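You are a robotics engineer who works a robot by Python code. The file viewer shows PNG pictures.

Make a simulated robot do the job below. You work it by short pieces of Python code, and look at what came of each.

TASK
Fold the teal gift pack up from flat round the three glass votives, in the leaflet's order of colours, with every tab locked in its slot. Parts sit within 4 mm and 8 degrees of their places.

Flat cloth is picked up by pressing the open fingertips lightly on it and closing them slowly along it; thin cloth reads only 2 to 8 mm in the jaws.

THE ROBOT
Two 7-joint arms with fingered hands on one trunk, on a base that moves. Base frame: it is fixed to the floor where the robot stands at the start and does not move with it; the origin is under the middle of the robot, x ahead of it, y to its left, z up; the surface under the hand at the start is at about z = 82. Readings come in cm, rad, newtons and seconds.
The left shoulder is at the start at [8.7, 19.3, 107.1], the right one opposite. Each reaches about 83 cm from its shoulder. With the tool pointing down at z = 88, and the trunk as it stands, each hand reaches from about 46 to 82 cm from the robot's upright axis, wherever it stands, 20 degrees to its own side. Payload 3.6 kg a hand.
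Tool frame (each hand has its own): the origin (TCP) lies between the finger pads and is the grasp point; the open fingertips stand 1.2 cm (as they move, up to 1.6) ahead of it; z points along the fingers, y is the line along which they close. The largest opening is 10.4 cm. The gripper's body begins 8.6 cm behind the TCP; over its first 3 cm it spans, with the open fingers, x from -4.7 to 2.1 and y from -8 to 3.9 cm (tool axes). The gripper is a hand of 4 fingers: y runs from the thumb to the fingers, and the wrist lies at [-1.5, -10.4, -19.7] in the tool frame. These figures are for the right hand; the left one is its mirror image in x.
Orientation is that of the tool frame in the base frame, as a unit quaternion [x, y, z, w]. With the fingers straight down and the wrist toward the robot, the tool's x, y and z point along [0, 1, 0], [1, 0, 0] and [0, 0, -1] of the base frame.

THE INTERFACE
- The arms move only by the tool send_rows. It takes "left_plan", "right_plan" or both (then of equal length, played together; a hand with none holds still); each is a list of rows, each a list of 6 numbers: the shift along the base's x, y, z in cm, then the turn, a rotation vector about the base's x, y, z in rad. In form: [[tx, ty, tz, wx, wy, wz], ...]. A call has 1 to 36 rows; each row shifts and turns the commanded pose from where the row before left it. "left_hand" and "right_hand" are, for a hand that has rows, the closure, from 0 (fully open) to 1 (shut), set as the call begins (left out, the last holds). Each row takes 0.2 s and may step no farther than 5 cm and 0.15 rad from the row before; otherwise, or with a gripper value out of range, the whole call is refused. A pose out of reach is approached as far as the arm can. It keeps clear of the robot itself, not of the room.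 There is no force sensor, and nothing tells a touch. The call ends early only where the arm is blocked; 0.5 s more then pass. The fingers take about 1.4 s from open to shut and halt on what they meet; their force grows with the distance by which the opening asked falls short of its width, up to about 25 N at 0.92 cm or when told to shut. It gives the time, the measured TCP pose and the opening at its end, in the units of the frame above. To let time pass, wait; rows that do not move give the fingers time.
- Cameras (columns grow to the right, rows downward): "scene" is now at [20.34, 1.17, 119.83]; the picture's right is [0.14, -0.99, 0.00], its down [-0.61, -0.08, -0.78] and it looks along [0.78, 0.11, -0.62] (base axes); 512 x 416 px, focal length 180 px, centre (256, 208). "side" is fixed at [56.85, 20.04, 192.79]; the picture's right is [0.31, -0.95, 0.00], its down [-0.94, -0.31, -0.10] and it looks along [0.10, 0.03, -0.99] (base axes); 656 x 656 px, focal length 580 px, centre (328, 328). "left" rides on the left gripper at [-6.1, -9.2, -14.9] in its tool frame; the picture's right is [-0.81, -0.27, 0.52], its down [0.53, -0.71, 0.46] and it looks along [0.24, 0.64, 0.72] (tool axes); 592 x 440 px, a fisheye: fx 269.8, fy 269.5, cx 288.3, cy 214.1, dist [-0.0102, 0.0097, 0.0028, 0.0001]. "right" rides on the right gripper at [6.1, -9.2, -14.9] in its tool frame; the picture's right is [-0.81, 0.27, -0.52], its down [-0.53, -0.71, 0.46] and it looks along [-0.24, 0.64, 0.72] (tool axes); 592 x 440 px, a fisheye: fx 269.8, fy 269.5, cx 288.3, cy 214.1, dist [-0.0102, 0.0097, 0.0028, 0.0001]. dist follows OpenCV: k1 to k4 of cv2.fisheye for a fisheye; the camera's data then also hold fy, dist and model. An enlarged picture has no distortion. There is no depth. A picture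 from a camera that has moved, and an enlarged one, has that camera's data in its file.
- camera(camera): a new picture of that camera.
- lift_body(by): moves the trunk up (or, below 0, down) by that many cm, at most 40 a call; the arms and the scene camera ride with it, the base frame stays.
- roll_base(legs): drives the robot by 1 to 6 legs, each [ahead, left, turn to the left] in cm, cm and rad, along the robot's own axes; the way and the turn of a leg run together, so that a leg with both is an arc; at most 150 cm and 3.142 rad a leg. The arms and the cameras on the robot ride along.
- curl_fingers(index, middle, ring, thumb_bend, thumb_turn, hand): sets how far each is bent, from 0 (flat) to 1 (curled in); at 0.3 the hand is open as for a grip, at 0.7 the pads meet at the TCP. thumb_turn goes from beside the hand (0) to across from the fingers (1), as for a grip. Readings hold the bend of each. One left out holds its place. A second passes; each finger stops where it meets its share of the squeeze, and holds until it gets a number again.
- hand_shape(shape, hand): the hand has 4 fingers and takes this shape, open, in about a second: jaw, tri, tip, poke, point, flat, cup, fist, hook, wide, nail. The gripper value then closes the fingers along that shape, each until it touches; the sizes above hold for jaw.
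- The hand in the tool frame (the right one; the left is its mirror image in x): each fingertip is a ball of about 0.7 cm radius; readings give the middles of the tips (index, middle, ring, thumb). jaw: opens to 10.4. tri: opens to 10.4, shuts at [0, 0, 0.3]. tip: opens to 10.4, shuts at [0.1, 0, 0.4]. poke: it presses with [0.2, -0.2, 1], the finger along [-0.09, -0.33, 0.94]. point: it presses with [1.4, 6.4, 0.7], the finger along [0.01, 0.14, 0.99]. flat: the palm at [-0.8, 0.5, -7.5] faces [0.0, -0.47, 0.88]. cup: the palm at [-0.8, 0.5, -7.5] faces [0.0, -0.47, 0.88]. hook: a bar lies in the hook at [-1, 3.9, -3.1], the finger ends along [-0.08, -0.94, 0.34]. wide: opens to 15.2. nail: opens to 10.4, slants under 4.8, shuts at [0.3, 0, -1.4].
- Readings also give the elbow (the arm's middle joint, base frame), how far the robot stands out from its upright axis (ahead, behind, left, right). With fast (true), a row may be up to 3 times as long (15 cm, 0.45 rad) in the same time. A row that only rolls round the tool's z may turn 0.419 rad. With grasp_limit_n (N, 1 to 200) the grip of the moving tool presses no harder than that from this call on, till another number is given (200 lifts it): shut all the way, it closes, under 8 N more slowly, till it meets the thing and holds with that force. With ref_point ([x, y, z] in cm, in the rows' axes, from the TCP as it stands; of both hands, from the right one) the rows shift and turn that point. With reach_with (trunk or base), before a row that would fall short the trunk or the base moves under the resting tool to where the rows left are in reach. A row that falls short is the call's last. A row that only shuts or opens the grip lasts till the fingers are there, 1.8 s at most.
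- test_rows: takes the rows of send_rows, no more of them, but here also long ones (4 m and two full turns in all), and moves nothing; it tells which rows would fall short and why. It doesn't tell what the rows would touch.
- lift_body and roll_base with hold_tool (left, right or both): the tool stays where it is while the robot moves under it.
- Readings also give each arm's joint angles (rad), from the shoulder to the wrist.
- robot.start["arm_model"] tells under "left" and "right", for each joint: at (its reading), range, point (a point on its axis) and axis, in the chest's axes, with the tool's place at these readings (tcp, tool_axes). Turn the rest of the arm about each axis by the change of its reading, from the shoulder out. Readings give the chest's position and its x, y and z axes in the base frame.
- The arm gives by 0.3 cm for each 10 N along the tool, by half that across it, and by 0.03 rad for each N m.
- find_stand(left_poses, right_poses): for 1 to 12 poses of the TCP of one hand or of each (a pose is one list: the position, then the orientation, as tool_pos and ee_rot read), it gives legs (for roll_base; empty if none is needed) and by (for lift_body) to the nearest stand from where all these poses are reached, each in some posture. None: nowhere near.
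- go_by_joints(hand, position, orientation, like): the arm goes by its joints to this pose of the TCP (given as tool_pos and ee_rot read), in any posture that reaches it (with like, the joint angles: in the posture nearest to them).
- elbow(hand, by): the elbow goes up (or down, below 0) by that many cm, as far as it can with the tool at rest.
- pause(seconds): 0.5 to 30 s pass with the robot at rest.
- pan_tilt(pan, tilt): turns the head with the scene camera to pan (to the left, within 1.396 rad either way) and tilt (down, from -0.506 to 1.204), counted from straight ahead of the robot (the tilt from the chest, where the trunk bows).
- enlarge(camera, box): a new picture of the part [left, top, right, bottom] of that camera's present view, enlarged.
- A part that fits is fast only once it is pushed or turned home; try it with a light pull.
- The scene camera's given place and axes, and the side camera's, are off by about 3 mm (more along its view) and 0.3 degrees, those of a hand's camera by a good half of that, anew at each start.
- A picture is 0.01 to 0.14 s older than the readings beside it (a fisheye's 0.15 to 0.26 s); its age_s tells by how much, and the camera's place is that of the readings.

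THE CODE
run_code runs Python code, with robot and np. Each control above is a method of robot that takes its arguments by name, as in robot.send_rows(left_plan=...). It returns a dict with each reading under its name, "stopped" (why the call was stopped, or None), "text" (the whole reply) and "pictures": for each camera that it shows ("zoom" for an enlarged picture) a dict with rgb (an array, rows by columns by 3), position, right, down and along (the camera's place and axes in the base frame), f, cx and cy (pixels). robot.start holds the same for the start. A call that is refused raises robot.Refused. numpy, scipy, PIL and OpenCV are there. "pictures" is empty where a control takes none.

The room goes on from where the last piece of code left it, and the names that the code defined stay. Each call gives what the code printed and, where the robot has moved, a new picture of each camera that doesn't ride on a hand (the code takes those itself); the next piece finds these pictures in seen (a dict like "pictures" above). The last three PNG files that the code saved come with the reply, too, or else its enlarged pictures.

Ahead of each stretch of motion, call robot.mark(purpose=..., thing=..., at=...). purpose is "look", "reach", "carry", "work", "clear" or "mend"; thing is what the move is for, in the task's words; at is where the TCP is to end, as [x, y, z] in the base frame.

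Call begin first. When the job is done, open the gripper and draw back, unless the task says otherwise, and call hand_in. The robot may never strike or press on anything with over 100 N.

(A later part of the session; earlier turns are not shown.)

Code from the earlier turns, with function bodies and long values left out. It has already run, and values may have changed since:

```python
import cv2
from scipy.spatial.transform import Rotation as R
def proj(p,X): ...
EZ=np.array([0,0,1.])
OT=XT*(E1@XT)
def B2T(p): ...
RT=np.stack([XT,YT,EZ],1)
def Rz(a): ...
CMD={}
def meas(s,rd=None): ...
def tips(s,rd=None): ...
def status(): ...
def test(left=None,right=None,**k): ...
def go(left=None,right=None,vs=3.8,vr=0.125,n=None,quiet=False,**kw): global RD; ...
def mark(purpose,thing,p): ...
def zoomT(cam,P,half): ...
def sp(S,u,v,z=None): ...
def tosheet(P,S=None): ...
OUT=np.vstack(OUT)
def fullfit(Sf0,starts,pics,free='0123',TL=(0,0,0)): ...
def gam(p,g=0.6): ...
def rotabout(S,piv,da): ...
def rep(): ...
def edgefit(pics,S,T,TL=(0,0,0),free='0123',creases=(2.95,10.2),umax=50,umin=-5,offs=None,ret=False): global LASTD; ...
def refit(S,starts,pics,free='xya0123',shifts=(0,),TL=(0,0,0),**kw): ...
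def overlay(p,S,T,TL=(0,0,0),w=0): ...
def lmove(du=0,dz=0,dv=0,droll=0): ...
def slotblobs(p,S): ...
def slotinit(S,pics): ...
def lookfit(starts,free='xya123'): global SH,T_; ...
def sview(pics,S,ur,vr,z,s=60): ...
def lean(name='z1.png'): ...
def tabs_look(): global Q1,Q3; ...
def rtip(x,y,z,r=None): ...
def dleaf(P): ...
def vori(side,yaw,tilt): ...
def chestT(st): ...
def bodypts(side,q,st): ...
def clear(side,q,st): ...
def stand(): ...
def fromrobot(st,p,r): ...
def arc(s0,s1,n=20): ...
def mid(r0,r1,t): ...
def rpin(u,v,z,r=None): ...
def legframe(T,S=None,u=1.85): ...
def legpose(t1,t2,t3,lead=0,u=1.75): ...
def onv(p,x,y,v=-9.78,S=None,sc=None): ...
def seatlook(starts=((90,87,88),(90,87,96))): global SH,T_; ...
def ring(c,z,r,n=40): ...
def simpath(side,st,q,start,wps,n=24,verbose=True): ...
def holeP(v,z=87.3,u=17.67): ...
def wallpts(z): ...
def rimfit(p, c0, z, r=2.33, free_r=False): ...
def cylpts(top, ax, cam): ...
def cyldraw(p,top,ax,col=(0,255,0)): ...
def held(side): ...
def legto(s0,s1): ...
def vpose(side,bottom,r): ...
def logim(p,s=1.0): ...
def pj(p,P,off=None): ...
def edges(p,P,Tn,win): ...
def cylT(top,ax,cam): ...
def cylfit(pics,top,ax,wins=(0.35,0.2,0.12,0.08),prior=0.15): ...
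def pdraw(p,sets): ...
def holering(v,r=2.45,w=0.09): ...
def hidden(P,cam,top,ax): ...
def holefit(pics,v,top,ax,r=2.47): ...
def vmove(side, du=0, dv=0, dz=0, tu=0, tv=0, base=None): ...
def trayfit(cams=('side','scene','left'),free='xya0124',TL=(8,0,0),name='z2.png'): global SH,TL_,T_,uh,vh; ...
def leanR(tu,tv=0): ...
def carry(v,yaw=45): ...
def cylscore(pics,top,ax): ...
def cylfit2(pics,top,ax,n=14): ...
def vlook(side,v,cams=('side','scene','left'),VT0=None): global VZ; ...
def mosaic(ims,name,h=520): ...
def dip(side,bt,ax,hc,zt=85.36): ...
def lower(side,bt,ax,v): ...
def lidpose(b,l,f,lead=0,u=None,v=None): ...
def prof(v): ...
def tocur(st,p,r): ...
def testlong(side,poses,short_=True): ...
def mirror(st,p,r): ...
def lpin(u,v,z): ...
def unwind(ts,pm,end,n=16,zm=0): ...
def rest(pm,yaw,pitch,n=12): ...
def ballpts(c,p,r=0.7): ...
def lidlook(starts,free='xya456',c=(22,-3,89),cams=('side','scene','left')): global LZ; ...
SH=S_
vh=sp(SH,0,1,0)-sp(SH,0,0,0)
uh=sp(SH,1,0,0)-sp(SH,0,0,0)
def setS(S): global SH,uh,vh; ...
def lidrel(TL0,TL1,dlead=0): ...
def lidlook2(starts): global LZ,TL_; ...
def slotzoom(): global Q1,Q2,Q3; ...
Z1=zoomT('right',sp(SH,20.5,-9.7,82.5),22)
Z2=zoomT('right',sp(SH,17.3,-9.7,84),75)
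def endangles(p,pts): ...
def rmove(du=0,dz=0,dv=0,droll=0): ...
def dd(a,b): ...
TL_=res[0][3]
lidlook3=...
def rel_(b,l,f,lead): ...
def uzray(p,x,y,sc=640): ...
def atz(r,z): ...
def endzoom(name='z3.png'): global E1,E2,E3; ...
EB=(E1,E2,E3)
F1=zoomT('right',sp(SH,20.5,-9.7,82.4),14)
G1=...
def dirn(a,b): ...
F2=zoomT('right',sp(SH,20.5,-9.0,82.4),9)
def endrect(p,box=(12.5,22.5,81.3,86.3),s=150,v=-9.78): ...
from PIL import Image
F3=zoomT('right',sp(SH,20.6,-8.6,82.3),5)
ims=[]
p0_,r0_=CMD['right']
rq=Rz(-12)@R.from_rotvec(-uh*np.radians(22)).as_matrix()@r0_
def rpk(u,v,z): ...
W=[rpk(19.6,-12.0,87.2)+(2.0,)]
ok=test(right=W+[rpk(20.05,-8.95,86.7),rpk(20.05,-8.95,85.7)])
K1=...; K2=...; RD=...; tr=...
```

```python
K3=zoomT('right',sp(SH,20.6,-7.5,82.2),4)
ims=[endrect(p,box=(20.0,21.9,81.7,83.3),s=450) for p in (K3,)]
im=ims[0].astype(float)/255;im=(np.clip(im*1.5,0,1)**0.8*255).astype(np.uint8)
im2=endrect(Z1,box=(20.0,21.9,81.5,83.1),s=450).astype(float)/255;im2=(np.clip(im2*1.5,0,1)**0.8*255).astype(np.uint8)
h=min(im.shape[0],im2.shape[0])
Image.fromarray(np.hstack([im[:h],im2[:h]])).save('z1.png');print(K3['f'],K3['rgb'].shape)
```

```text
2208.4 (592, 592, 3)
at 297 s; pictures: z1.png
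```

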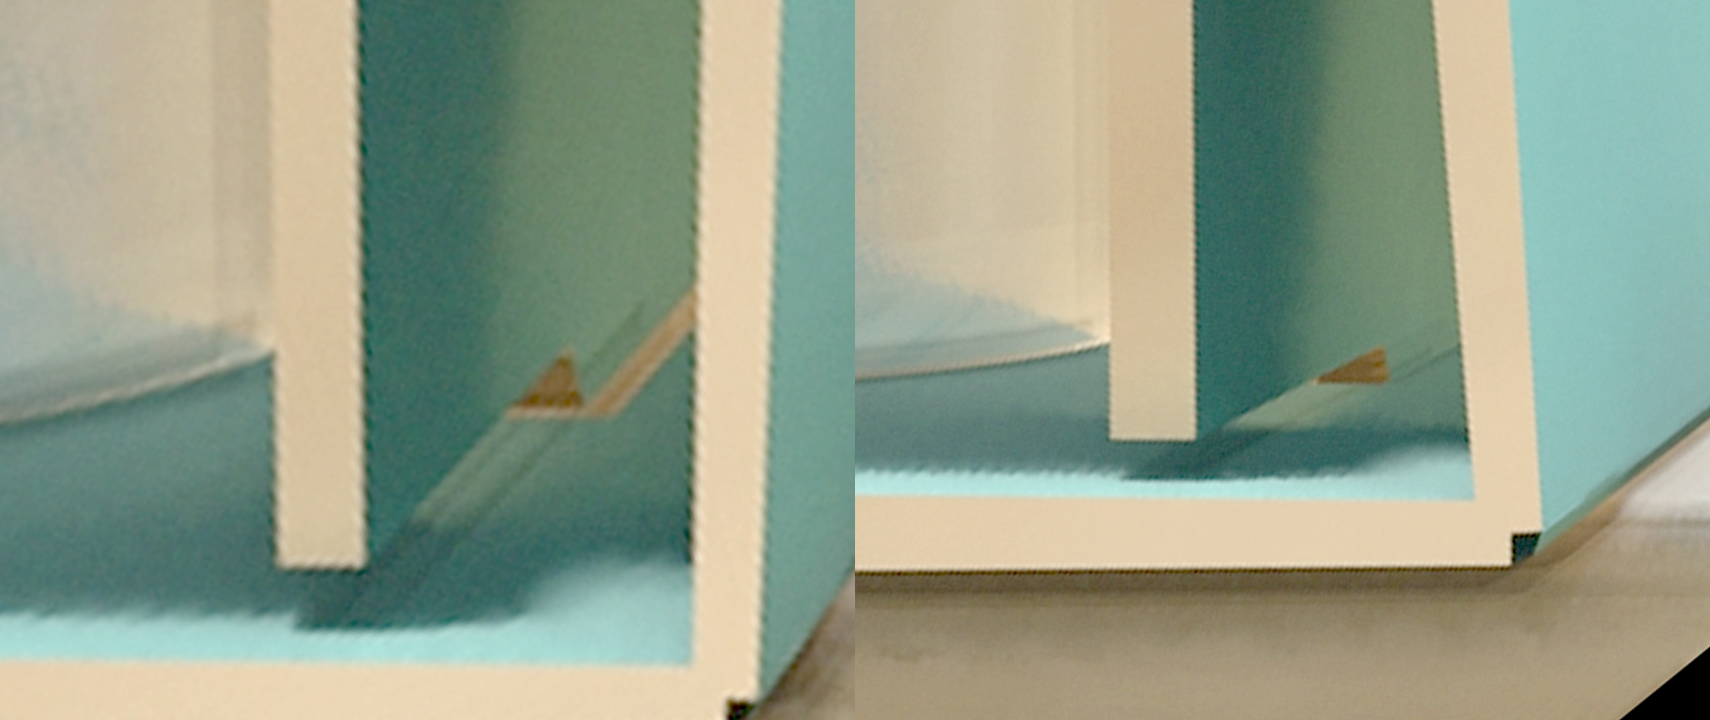

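```python
print('floor slot edges',np.unique(OUT[(abs(OUT[:,0]-20.55)<0.4)&(abs(OUT[:,1])<8)][:,0].round(2)))
go(right=[rpk(19.95,-10.2,86.85)+(1.0,),rpk(20.0,-8.85,86.7)+(0.6,)])
print(tosheet(tips('right'))[0],RD['right_fingertips'][0])
def footlook():
    global K1,K2
    K1=zoomT('right',sp(SH,20.6,-8.0,82.3),4);K2=zoomT('right',sp(SH,17.5,-9.7,85),80)
    a=endrect(K1,box=(20.0,21.9,81.6,83.2),s=450).astype(float)/255;a=(np.clip(a*1.4,0,1)**0.85*255).astype(np.uint8)
    b=endrect(K2,box=(12.7,22.7,81.3,89.3),s=90)
    h=min(a.shape[0],b.shape[0]);Image.fromarray(np.hstack([a[:h],b[:h]])).save('z2.png')
    A=zoomT('left',sp(SH,17,-8.5,86),60);B=zoomT('side',sp(SH,18,-9,87),35)
    mosaic([gam(A),gam(B)],'z1.png',600)
footlook()
```

```text
floor slot edges [20.37 20.73]
t 298.2 rows 6
left pos [ 5.13  0.81 97.64] dev [0.04 0.15 0.04] rotdev [ 0.14 -0.2  -0.28] w 9.82 q [ 1.26  0.78 -0.18  2.1   1.   -1.47  1.18]
right pos [ -0.64 -14.1   87.02] dev [0.09 0.07 0.01] rotdev [ 0.08 -0.11  0.16] w 0.02 q [ 2.06  0.74 -1.84  2.09 -0.13 -0.48  0.28]
[20.12 -8.97 86.55] [0.39, 0.0, 0.28]
at 298 s; pictures: scene, side, z2.png, z1.png
```

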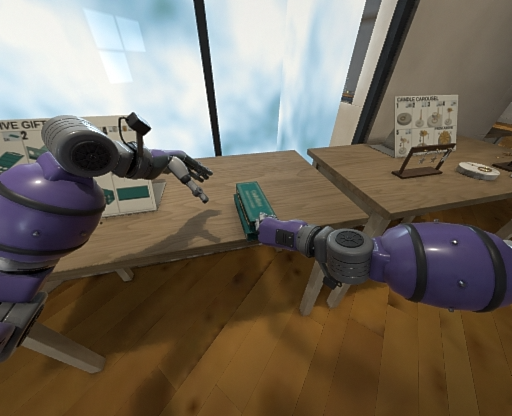

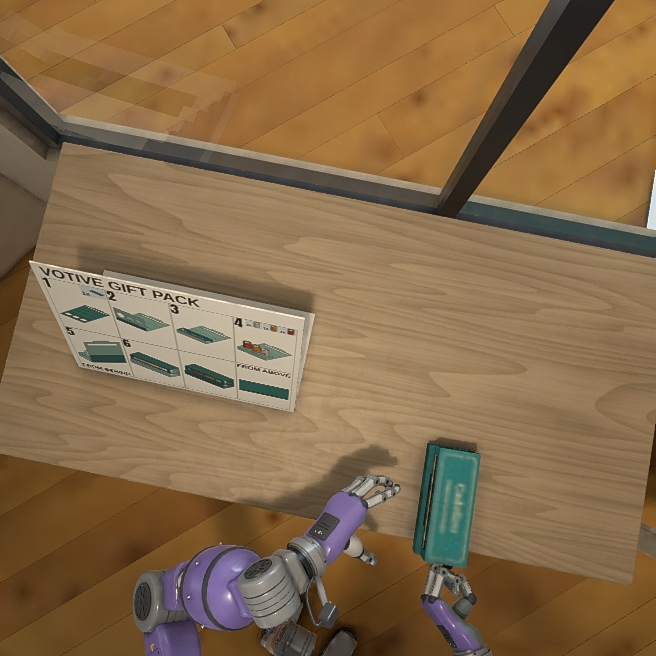

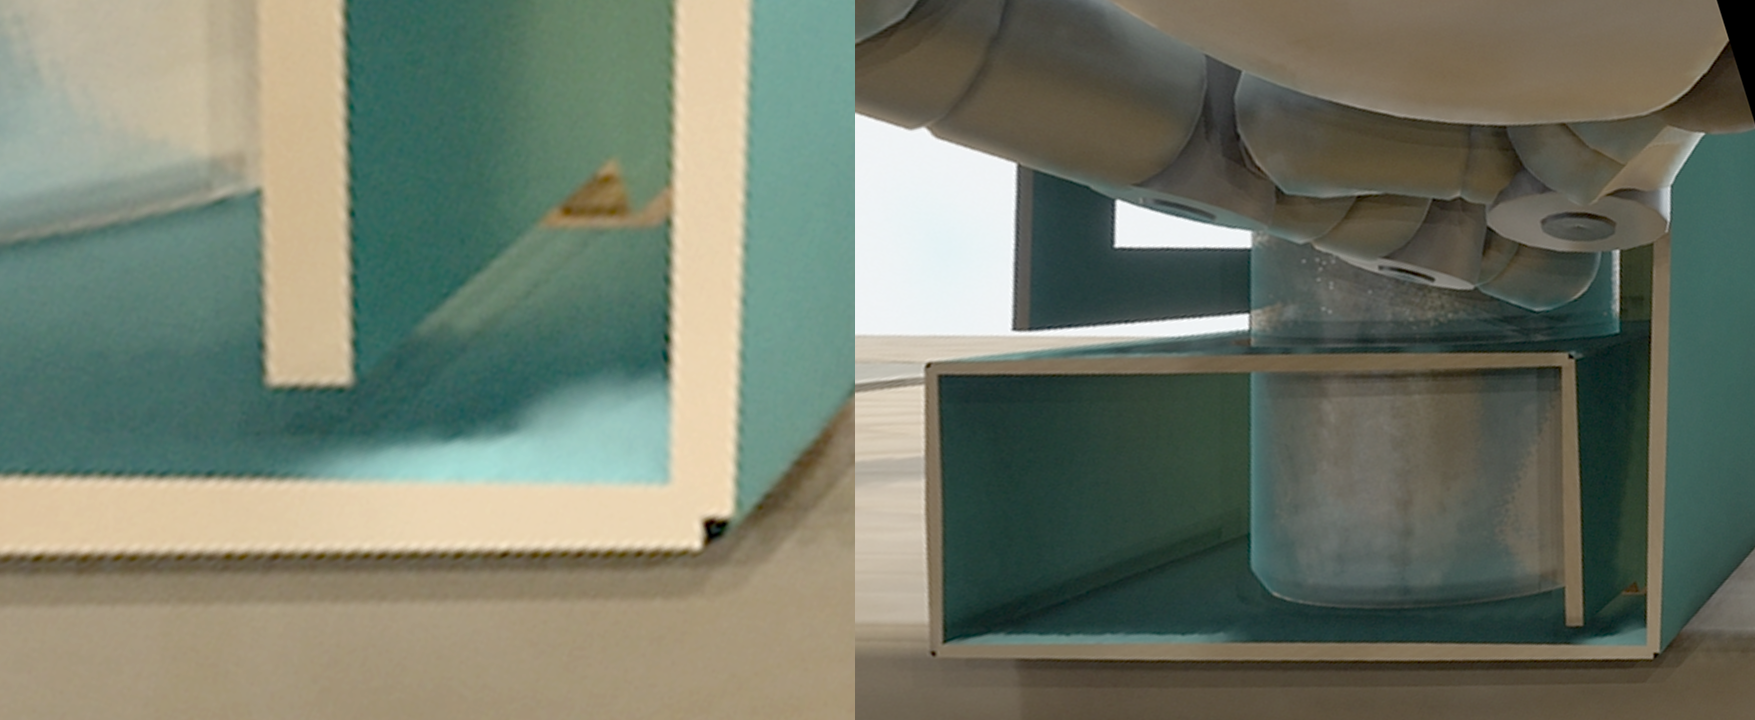

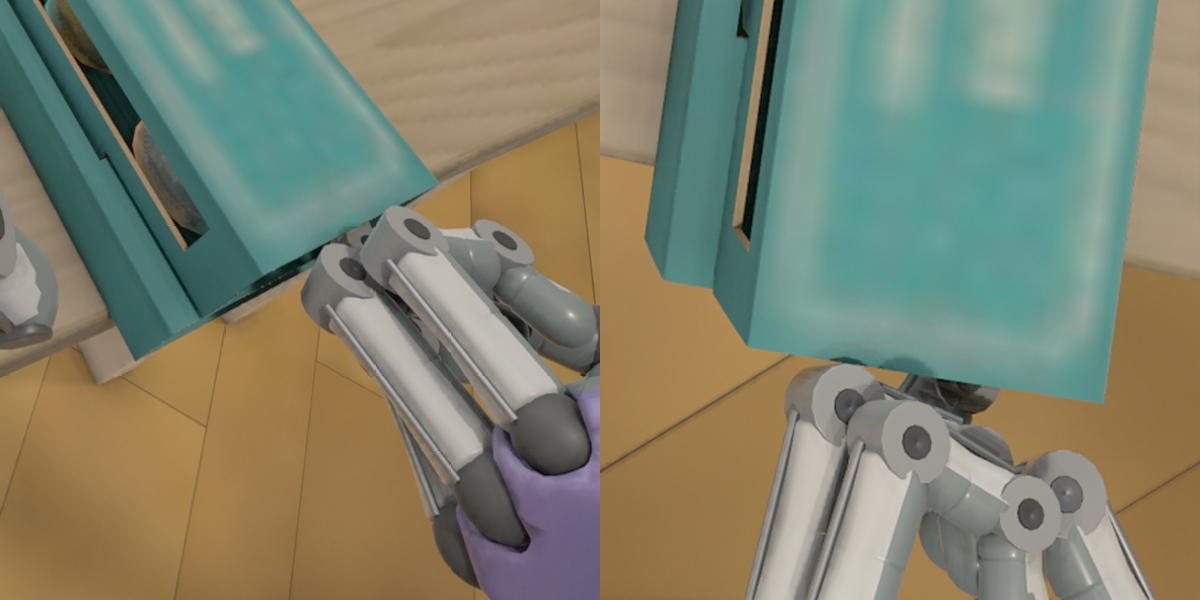

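```python
A=zoomT('left',sp(SH,17,-8.5,86),60);B=zoomT('side',sp(SH,18,-9,87),35)
def tri2(pa,xa,pb,xb,sc=600):
    (o1,d1),(o2,d2)=uzray(pa,*xa,sc=sc),uzray(pb,*xb,sc=sc)
    t=np.linalg.lstsq(np.c_[d1,-d2],o2-o1,rcond=None)[0];a,b=o1+d1*t[0],o2+d2*t[1];return (a+b)/2,np.linalg.norm(a-b)
print('middle knuckle',tri2(A,(352,268),B,(248,405)))
print('ring knuckle',tri2(A,(418,229),B,(317,442)))
print('lid corner L',tri2(A,(258,280),B,(150,346)),'R',tri2(A,(437,186),B,(504,402)))
```

```text
middle knuckle (array([ 16.6 , -10.48,  90.03]), np.float64(0.18734656109274883))
ring knuckle (array([ 17.63, -10.47,  91.82]), np.float64(0.18045319230680631))
lid corner L (array([14.63, -9.81, 89.07]), np.float64(0.05632166091869255)) R (array([21.86, -9.76, 88.99]), np.float64(0.01005547536010258))
at 298 s; pictures: 1579_zoom.png, 1581_zoom.png
```

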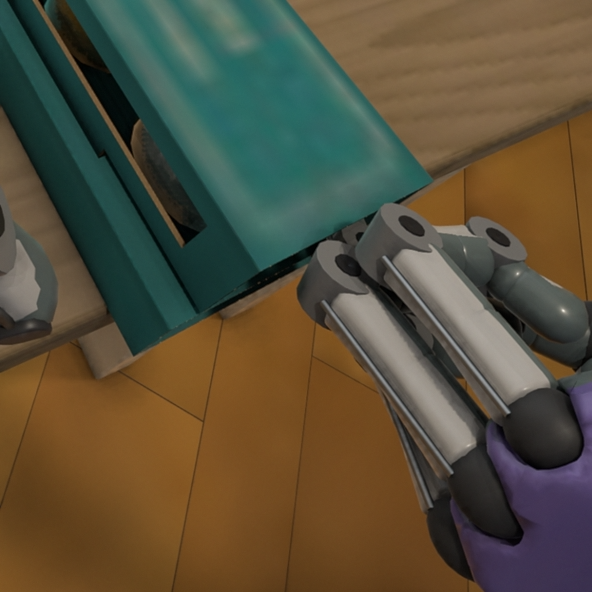

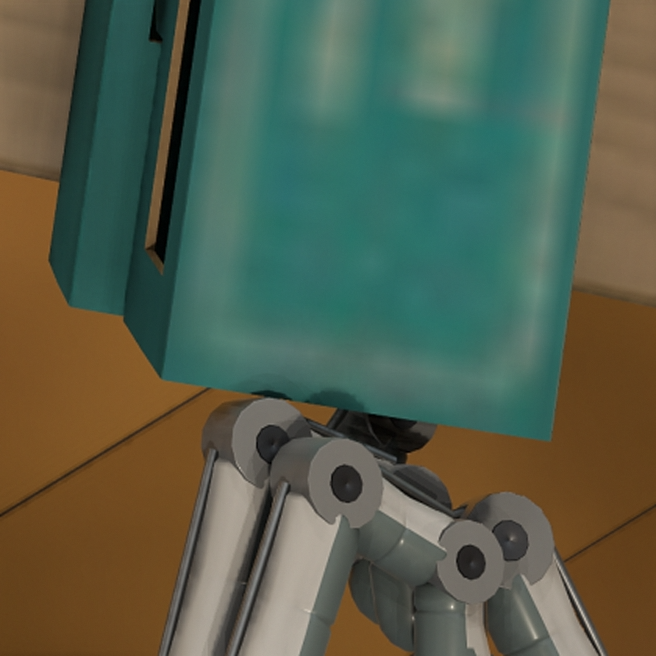

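```python
rq=Rz(-12)@R.from_rotvec(-uh*np.radians(17)).as_matrix()@r0_
go(right=[rpk(20.03,-8.97,86.55)+(0.2,),rpk(20.03,-8.97,86.12)+(0.2,)],vr=0.05)
print(tosheet(tips('right'))[0],RD['right_fingertips'][0])
footlook()
```

```text
t 299.4 rows 5
left pos [ 5.13  0.81 97.62] dev [0.04 0.15 0.02] rotdev [ 0.14 -0.2  -0.28] w 9.82 q [ 1.26  0.78 -0.18  2.1   1.   -1.46  1.18]
right pos [ -0.81 -14.16  86.38] dev [ 0.07  0.04 -0.03] rotdev [ 0.05 -0.04  0.12] w 0.02 q [ 1.96  0.75 -1.8   2.09 -0.32 -0.51  0.32]
[20.19 -9.1  85.93] [0.39, 0.0, 0.28]
at 299 s; pictures: scene, side, z2.png, z1.png
```

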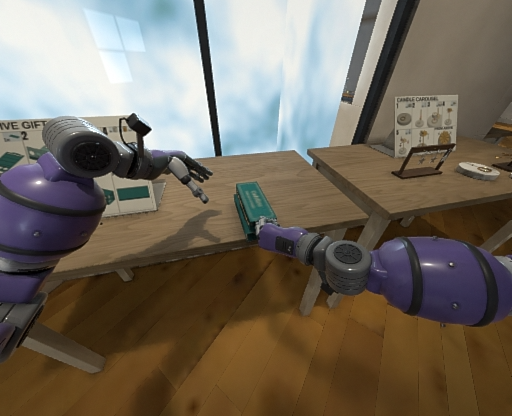

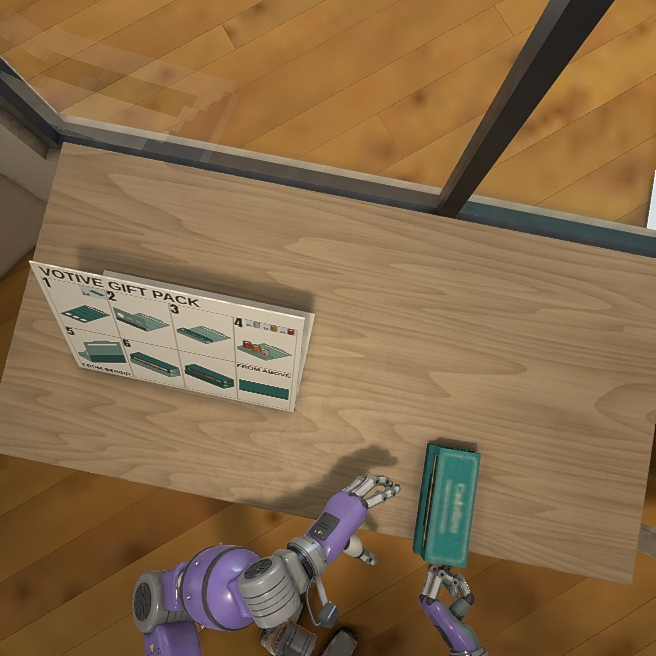

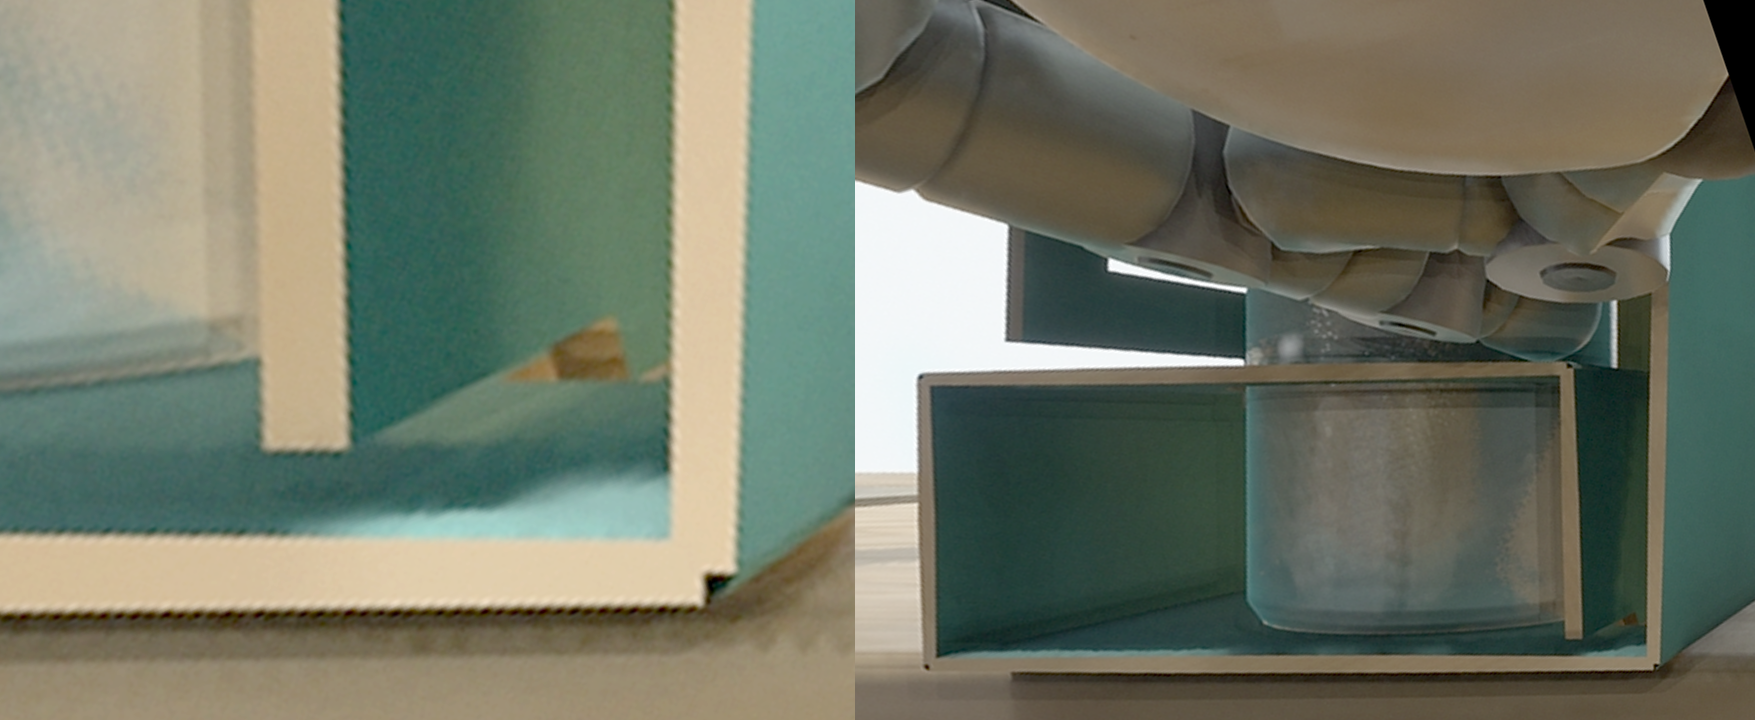

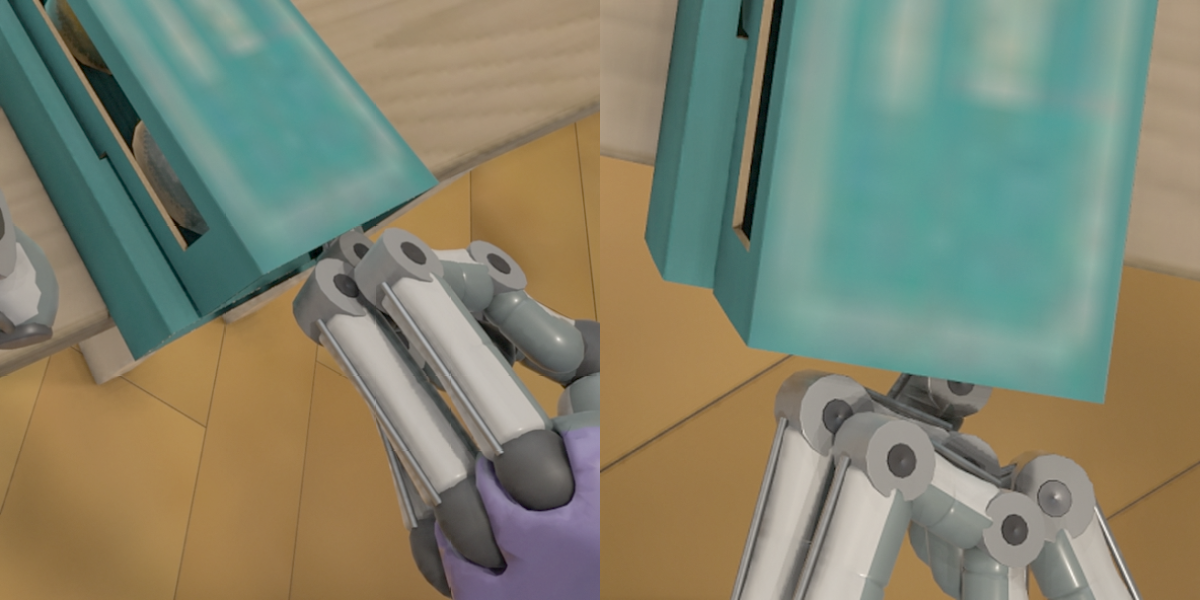

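```python
w=rpk(20.08,-8.97,85.8)
go(right=[w],n=3,quiet=True)
RD=robot.pause(seconds=0.5);status()
print(tosheet(tips('right'))[0],RD['right_fingertips'][0])
footlook()
```

```text
left pos [ 5.02  0.67 97.54] dev [-0.07  0.01 -0.06] rotdev [ 0.14 -0.2  -0.28] w 9.82 q [ 1.26  0.78 -0.18  2.1   1.   -1.46  1.18]
right pos [ -0.8  -14.19  86.27] dev [0.07 0.06 0.18] rotdev [ 0.05 -0.04  0.12] w 0.02 q [ 1.95  0.75 -1.8   2.08 -0.33 -0.51  0.32]
[20.17 -9.02 85.95] [0.25, 0.07, 0.3]
at 301 s; pictures: scene, side, z2.png, z1.png
```

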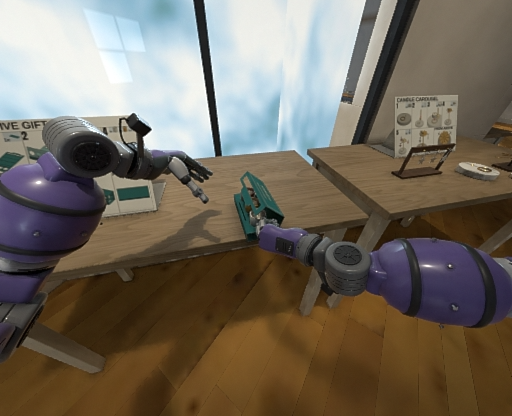

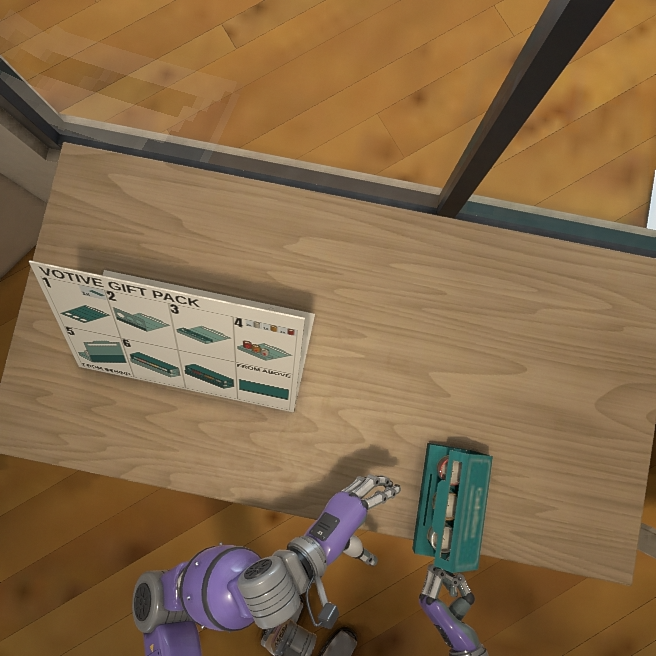

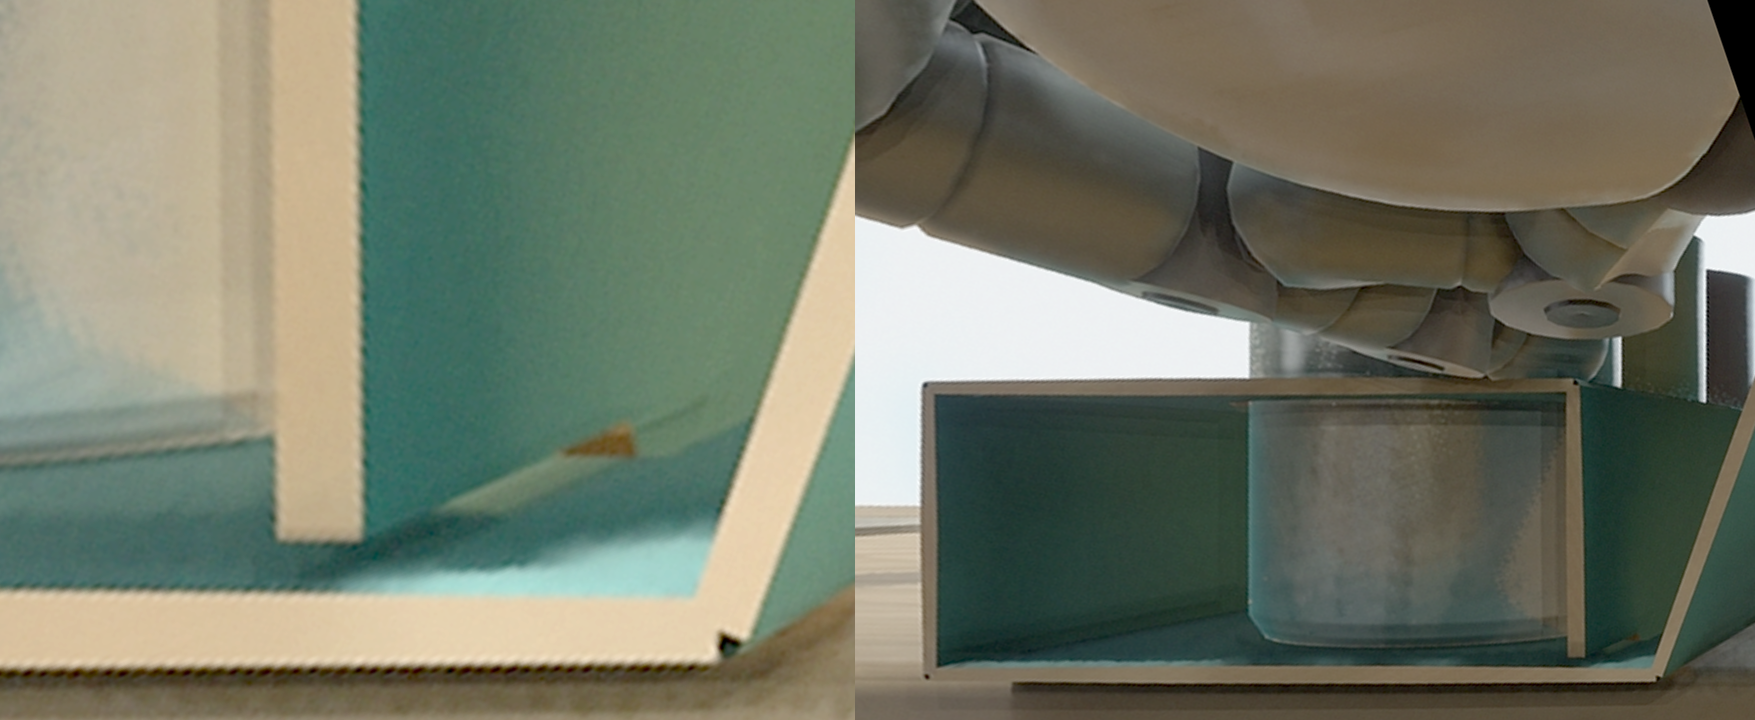

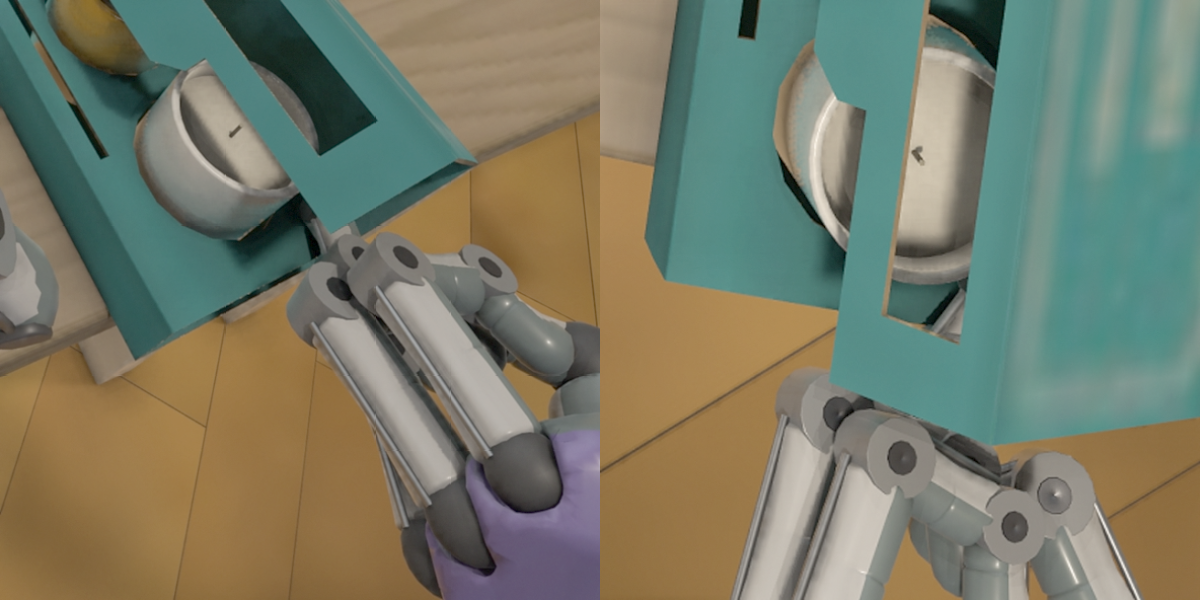

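```python
T_=np.array([0,89.6,90.2,89.4])
KP=(K1,K2)
lidlook3([(68.7,64.4,85.7),(70,66,92)],cams=('side','scene','left'))
```

```text
[  7.72   6.18 -87.95] [69.54 68.92 84.83] 223.3 0.807
   [  7.72   6.18 -87.94] [69.51 68.97 84.76] 223.2 0.807
hand roll 265.240860425027 tcp [20.06 -9.25 86.27] model [17.19 -9.25 92.16] tab [14.78 -0.   89.89] slot [14.26  0.   85.25]
at 301 s; pictures: z1.png, z2.png
```

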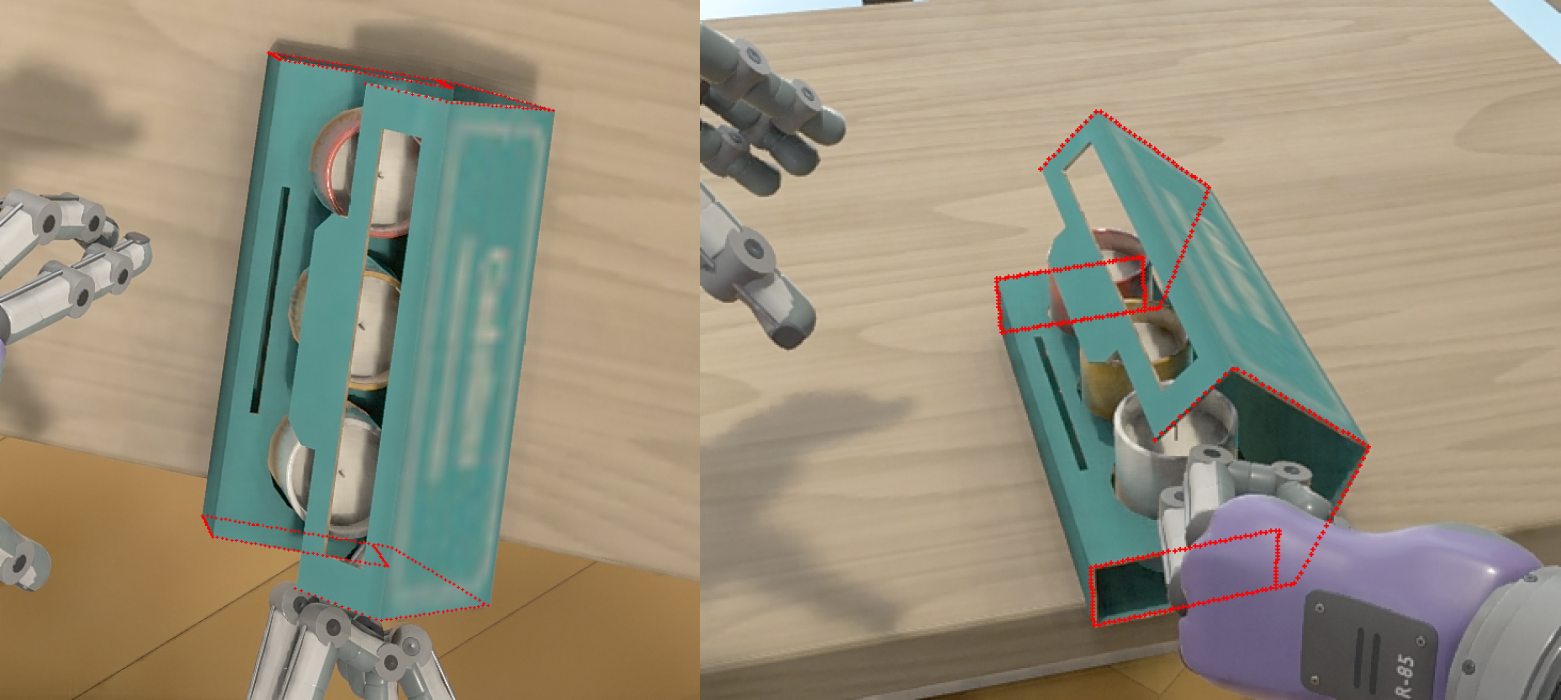

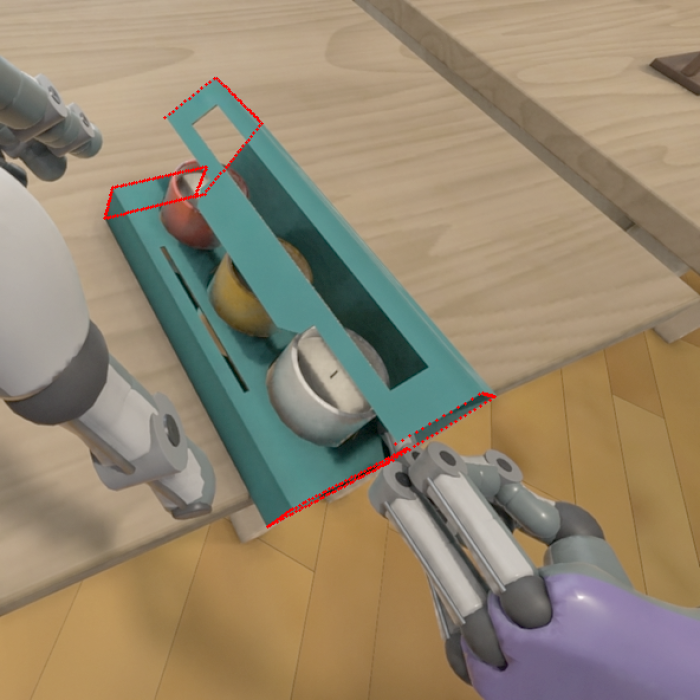

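```python
p1_,r1_=CMD['right']
go(right=[(p1_-EZ*0.22,r1_)],n=2,quiet=True)
RD=robot.pause(seconds=0.5);status()
footlook();KP2=(K1,K2)
import shutil;shutil.copy('z2.png','z3.png')
mark('clear','deck of the teal gift pack: ease the finger off',p1_+EZ*0.75)
go(right=[(p1_+EZ*0.75,r1_)],n=6,quiet=True)
RD=robot.pause(seconds=0.5);status()
footlook();KR=(K1,K2)
Image.open('z3.png').save('z3.png')
```

```text
left pos [ 5.01  0.68 97.54] dev [-0.08  0.02 -0.06] rotdev [ 0.14 -0.2  -0.28] w 9.82 q [ 1.26  0.78 -0.18  2.1   1.   -1.46  1.18]
right pos [ -0.8  -14.2   86.23] dev [0.07 0.05 0.36] rotdev [ 0.06 -0.29 -0.13] w 0.02 q [ 1.94  0.76 -1.8   2.08 -0.34 -0.51  0.32]
left pos [ 5.05  0.68 97.53] dev [-0.04  0.02 -0.07] rotdev [ 0.14 -0.2  -0.28] w 9.82 q [ 1.26  0.78 -0.18  2.1   1.   -1.46  1.18]
right pos [ -0.77 -14.28  86.67] dev [ 0.1  -0.02 -0.17] rotdev [ 0.03 -0.03 -0.04] w 0.02 q [ 1.96  0.76 -1.8   2.09 -0.31 -0.51  0.31]
at 304 s; pictures: scene, side, z2.png, z1.png, z3.png
```

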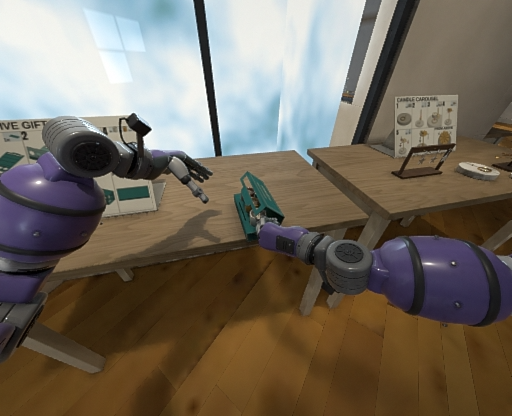

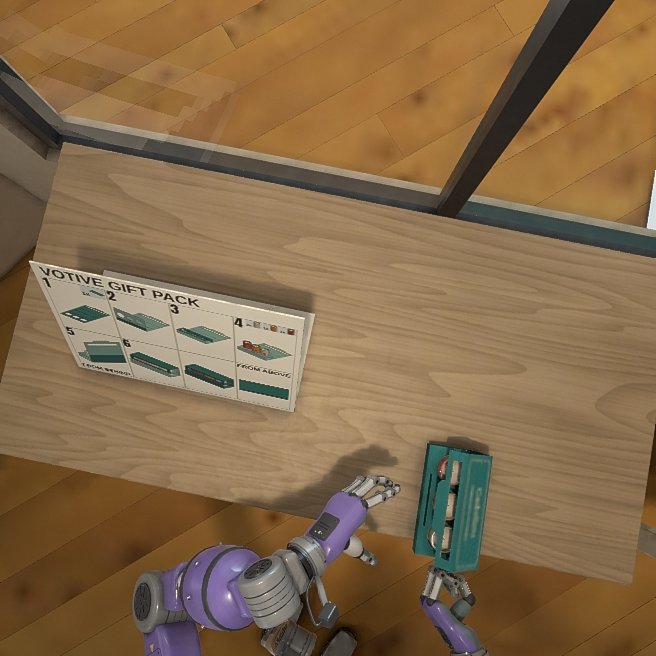

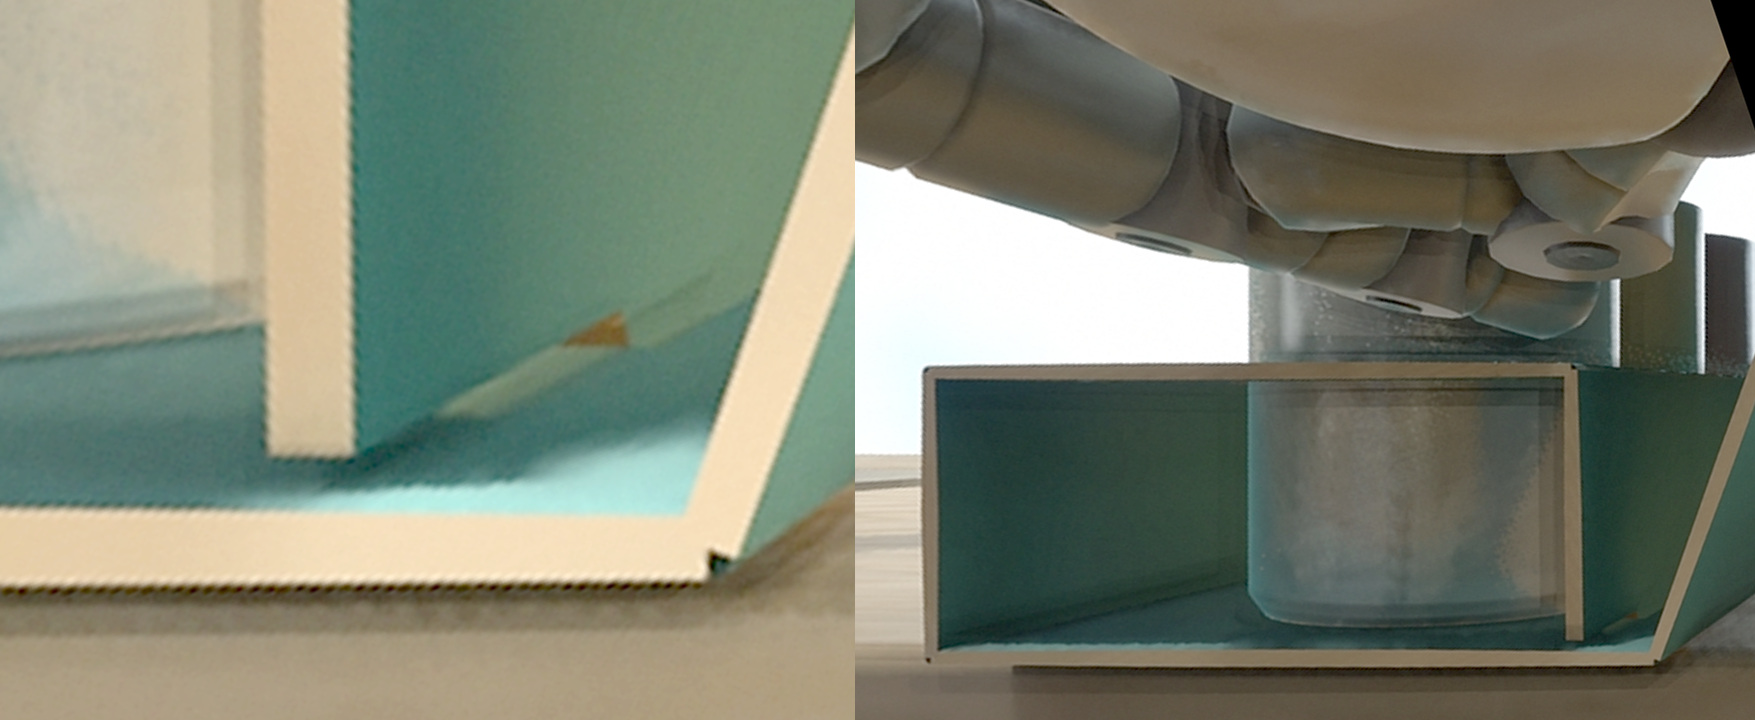

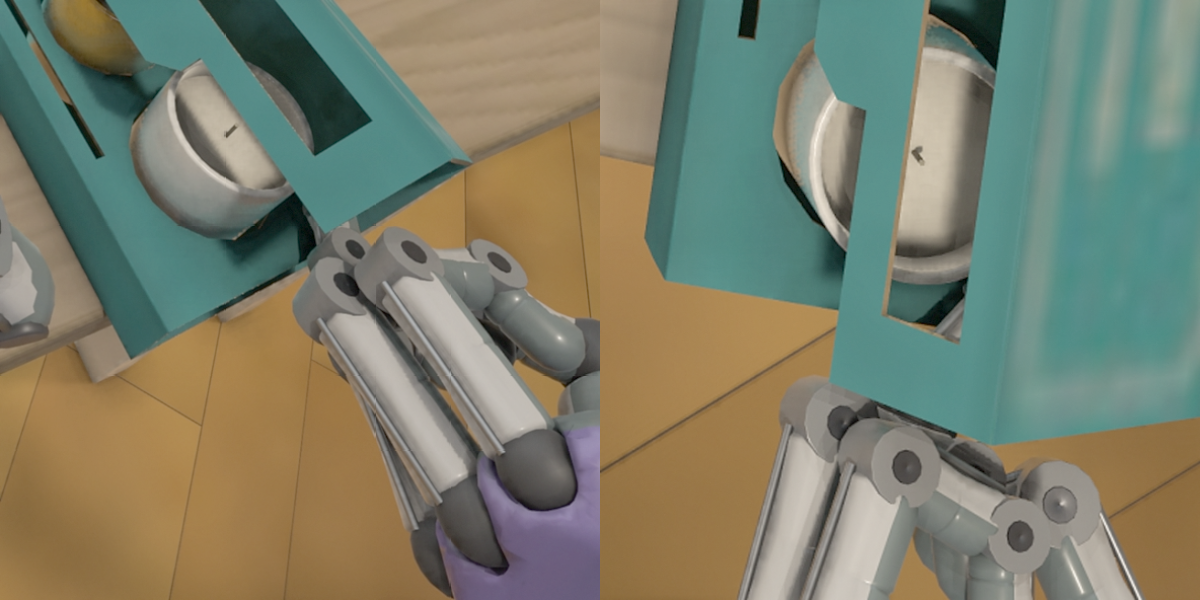

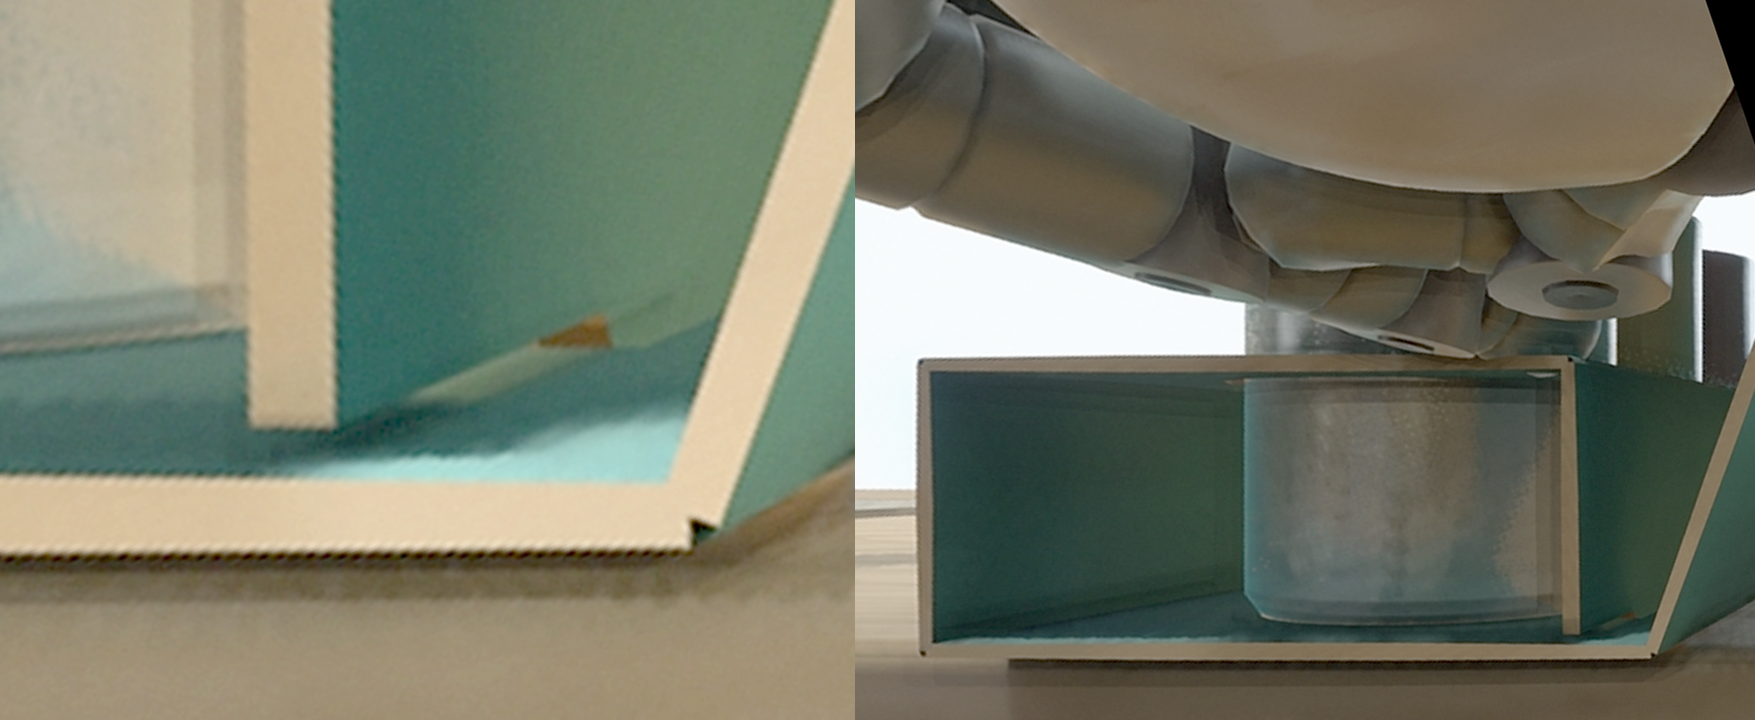

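```python
T_=np.array([0,89.7,90.2,89.3])
lidlook3([(69.5,68.9,84.8)],cams=('side','scene','left'))
UP=37.15;TL0=tuple(TL_)
w=lidpose(*TL0,0)
p2_,r2_=CMD['right']
WR=[(p2_-vh*2.6+EZ*0.2,r2_,1.3),(w[0]-vh*3.6,w[1],2.0)]
WL=[lpin(10.3,0.3,90.5)+(3.0,),lpin(11.3,0.8,86.6)+(2.0,)]
if test(left=WL,right=WR+[w]):
    mark('mend','lid flap of the teal gift pack: it sprang open, pinch its side frame again',w[0])
    RD=robot.hand_shape(shape='poke',hand='left')
    go(left=WL,right=WR,vr=0.125,quiet=True)
    RD=robot.hand_shape(shape='tri',hand='right')
    RD=robot.send_rows(right_plan=[[0]*6],right_hand=0.85);print(RD['right_fingertips'],RD['right_gripper_width'])
    if RD['right_gripper_width']<2.2:
        go(right=[w+(1.1,)])
        print(tosheet(tips('right')))
        lidlook3([TL0])
        A=zoomT('right',meas('right')[0],70);B=zoomT('left',meas('right')[0],70)
        mosaic([gam(A),gam(B)],'z2.png',700)
```

```text
[  7.73   6.18 -87.95] [69.48 68.98 84.74] 223.2 0.806
hand roll 265.21703452219793 tcp [20.15 -9.23 86.67] model [17.19 -9.25 92.16] tab [14.78 -0.   89.89] slot [14.26 -0.   85.25]
test 11 rows: every row is in reach
[[0.85, 1.55, 0.41], [-0.83, 1.44, 0.35], [-2.54, -0.77, -5.51], [0.05, -1.57, 0.28]] 1.54
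t 312.3 rows 5
left pos [ 8.86 -4.69 86.9 ] dev [ 0.24 -0.    0.05] rotdev [ 0.14 -0.2  -0.28] w 0.0 q [ 1.16  0.62 -0.33  1.9   0.77 -1.21  1.08]
right pos [ -0.96 -11.39  92.13] dev [-0.07  0.12 -0.19] rotdev [ 0.11 -0.06  0.03] w 1.55 q [ 1.2   0.62 -1.09  1.92 -1.91 -0.42  1.8 ]
[[ 15.57  -8.9   92.68]
 [ 16.87  -8.96  93.75]
 [ 19.63 -14.82  93.3 ]
 [ 18.28  -9.03  90.95]]
   [  7.76   6.19 -88.05] [68.64 70.7  83.67] 223.0 0.802
hand roll 223.11286797372162 tcp [17.27 -9.32 92.13] model [17.39 -9.25 92.21] tab [14.79  0.   89.78] slot [14.26  0.   85.25]
at 312 s; pictures: scene, side, z1.png, z2.png
```

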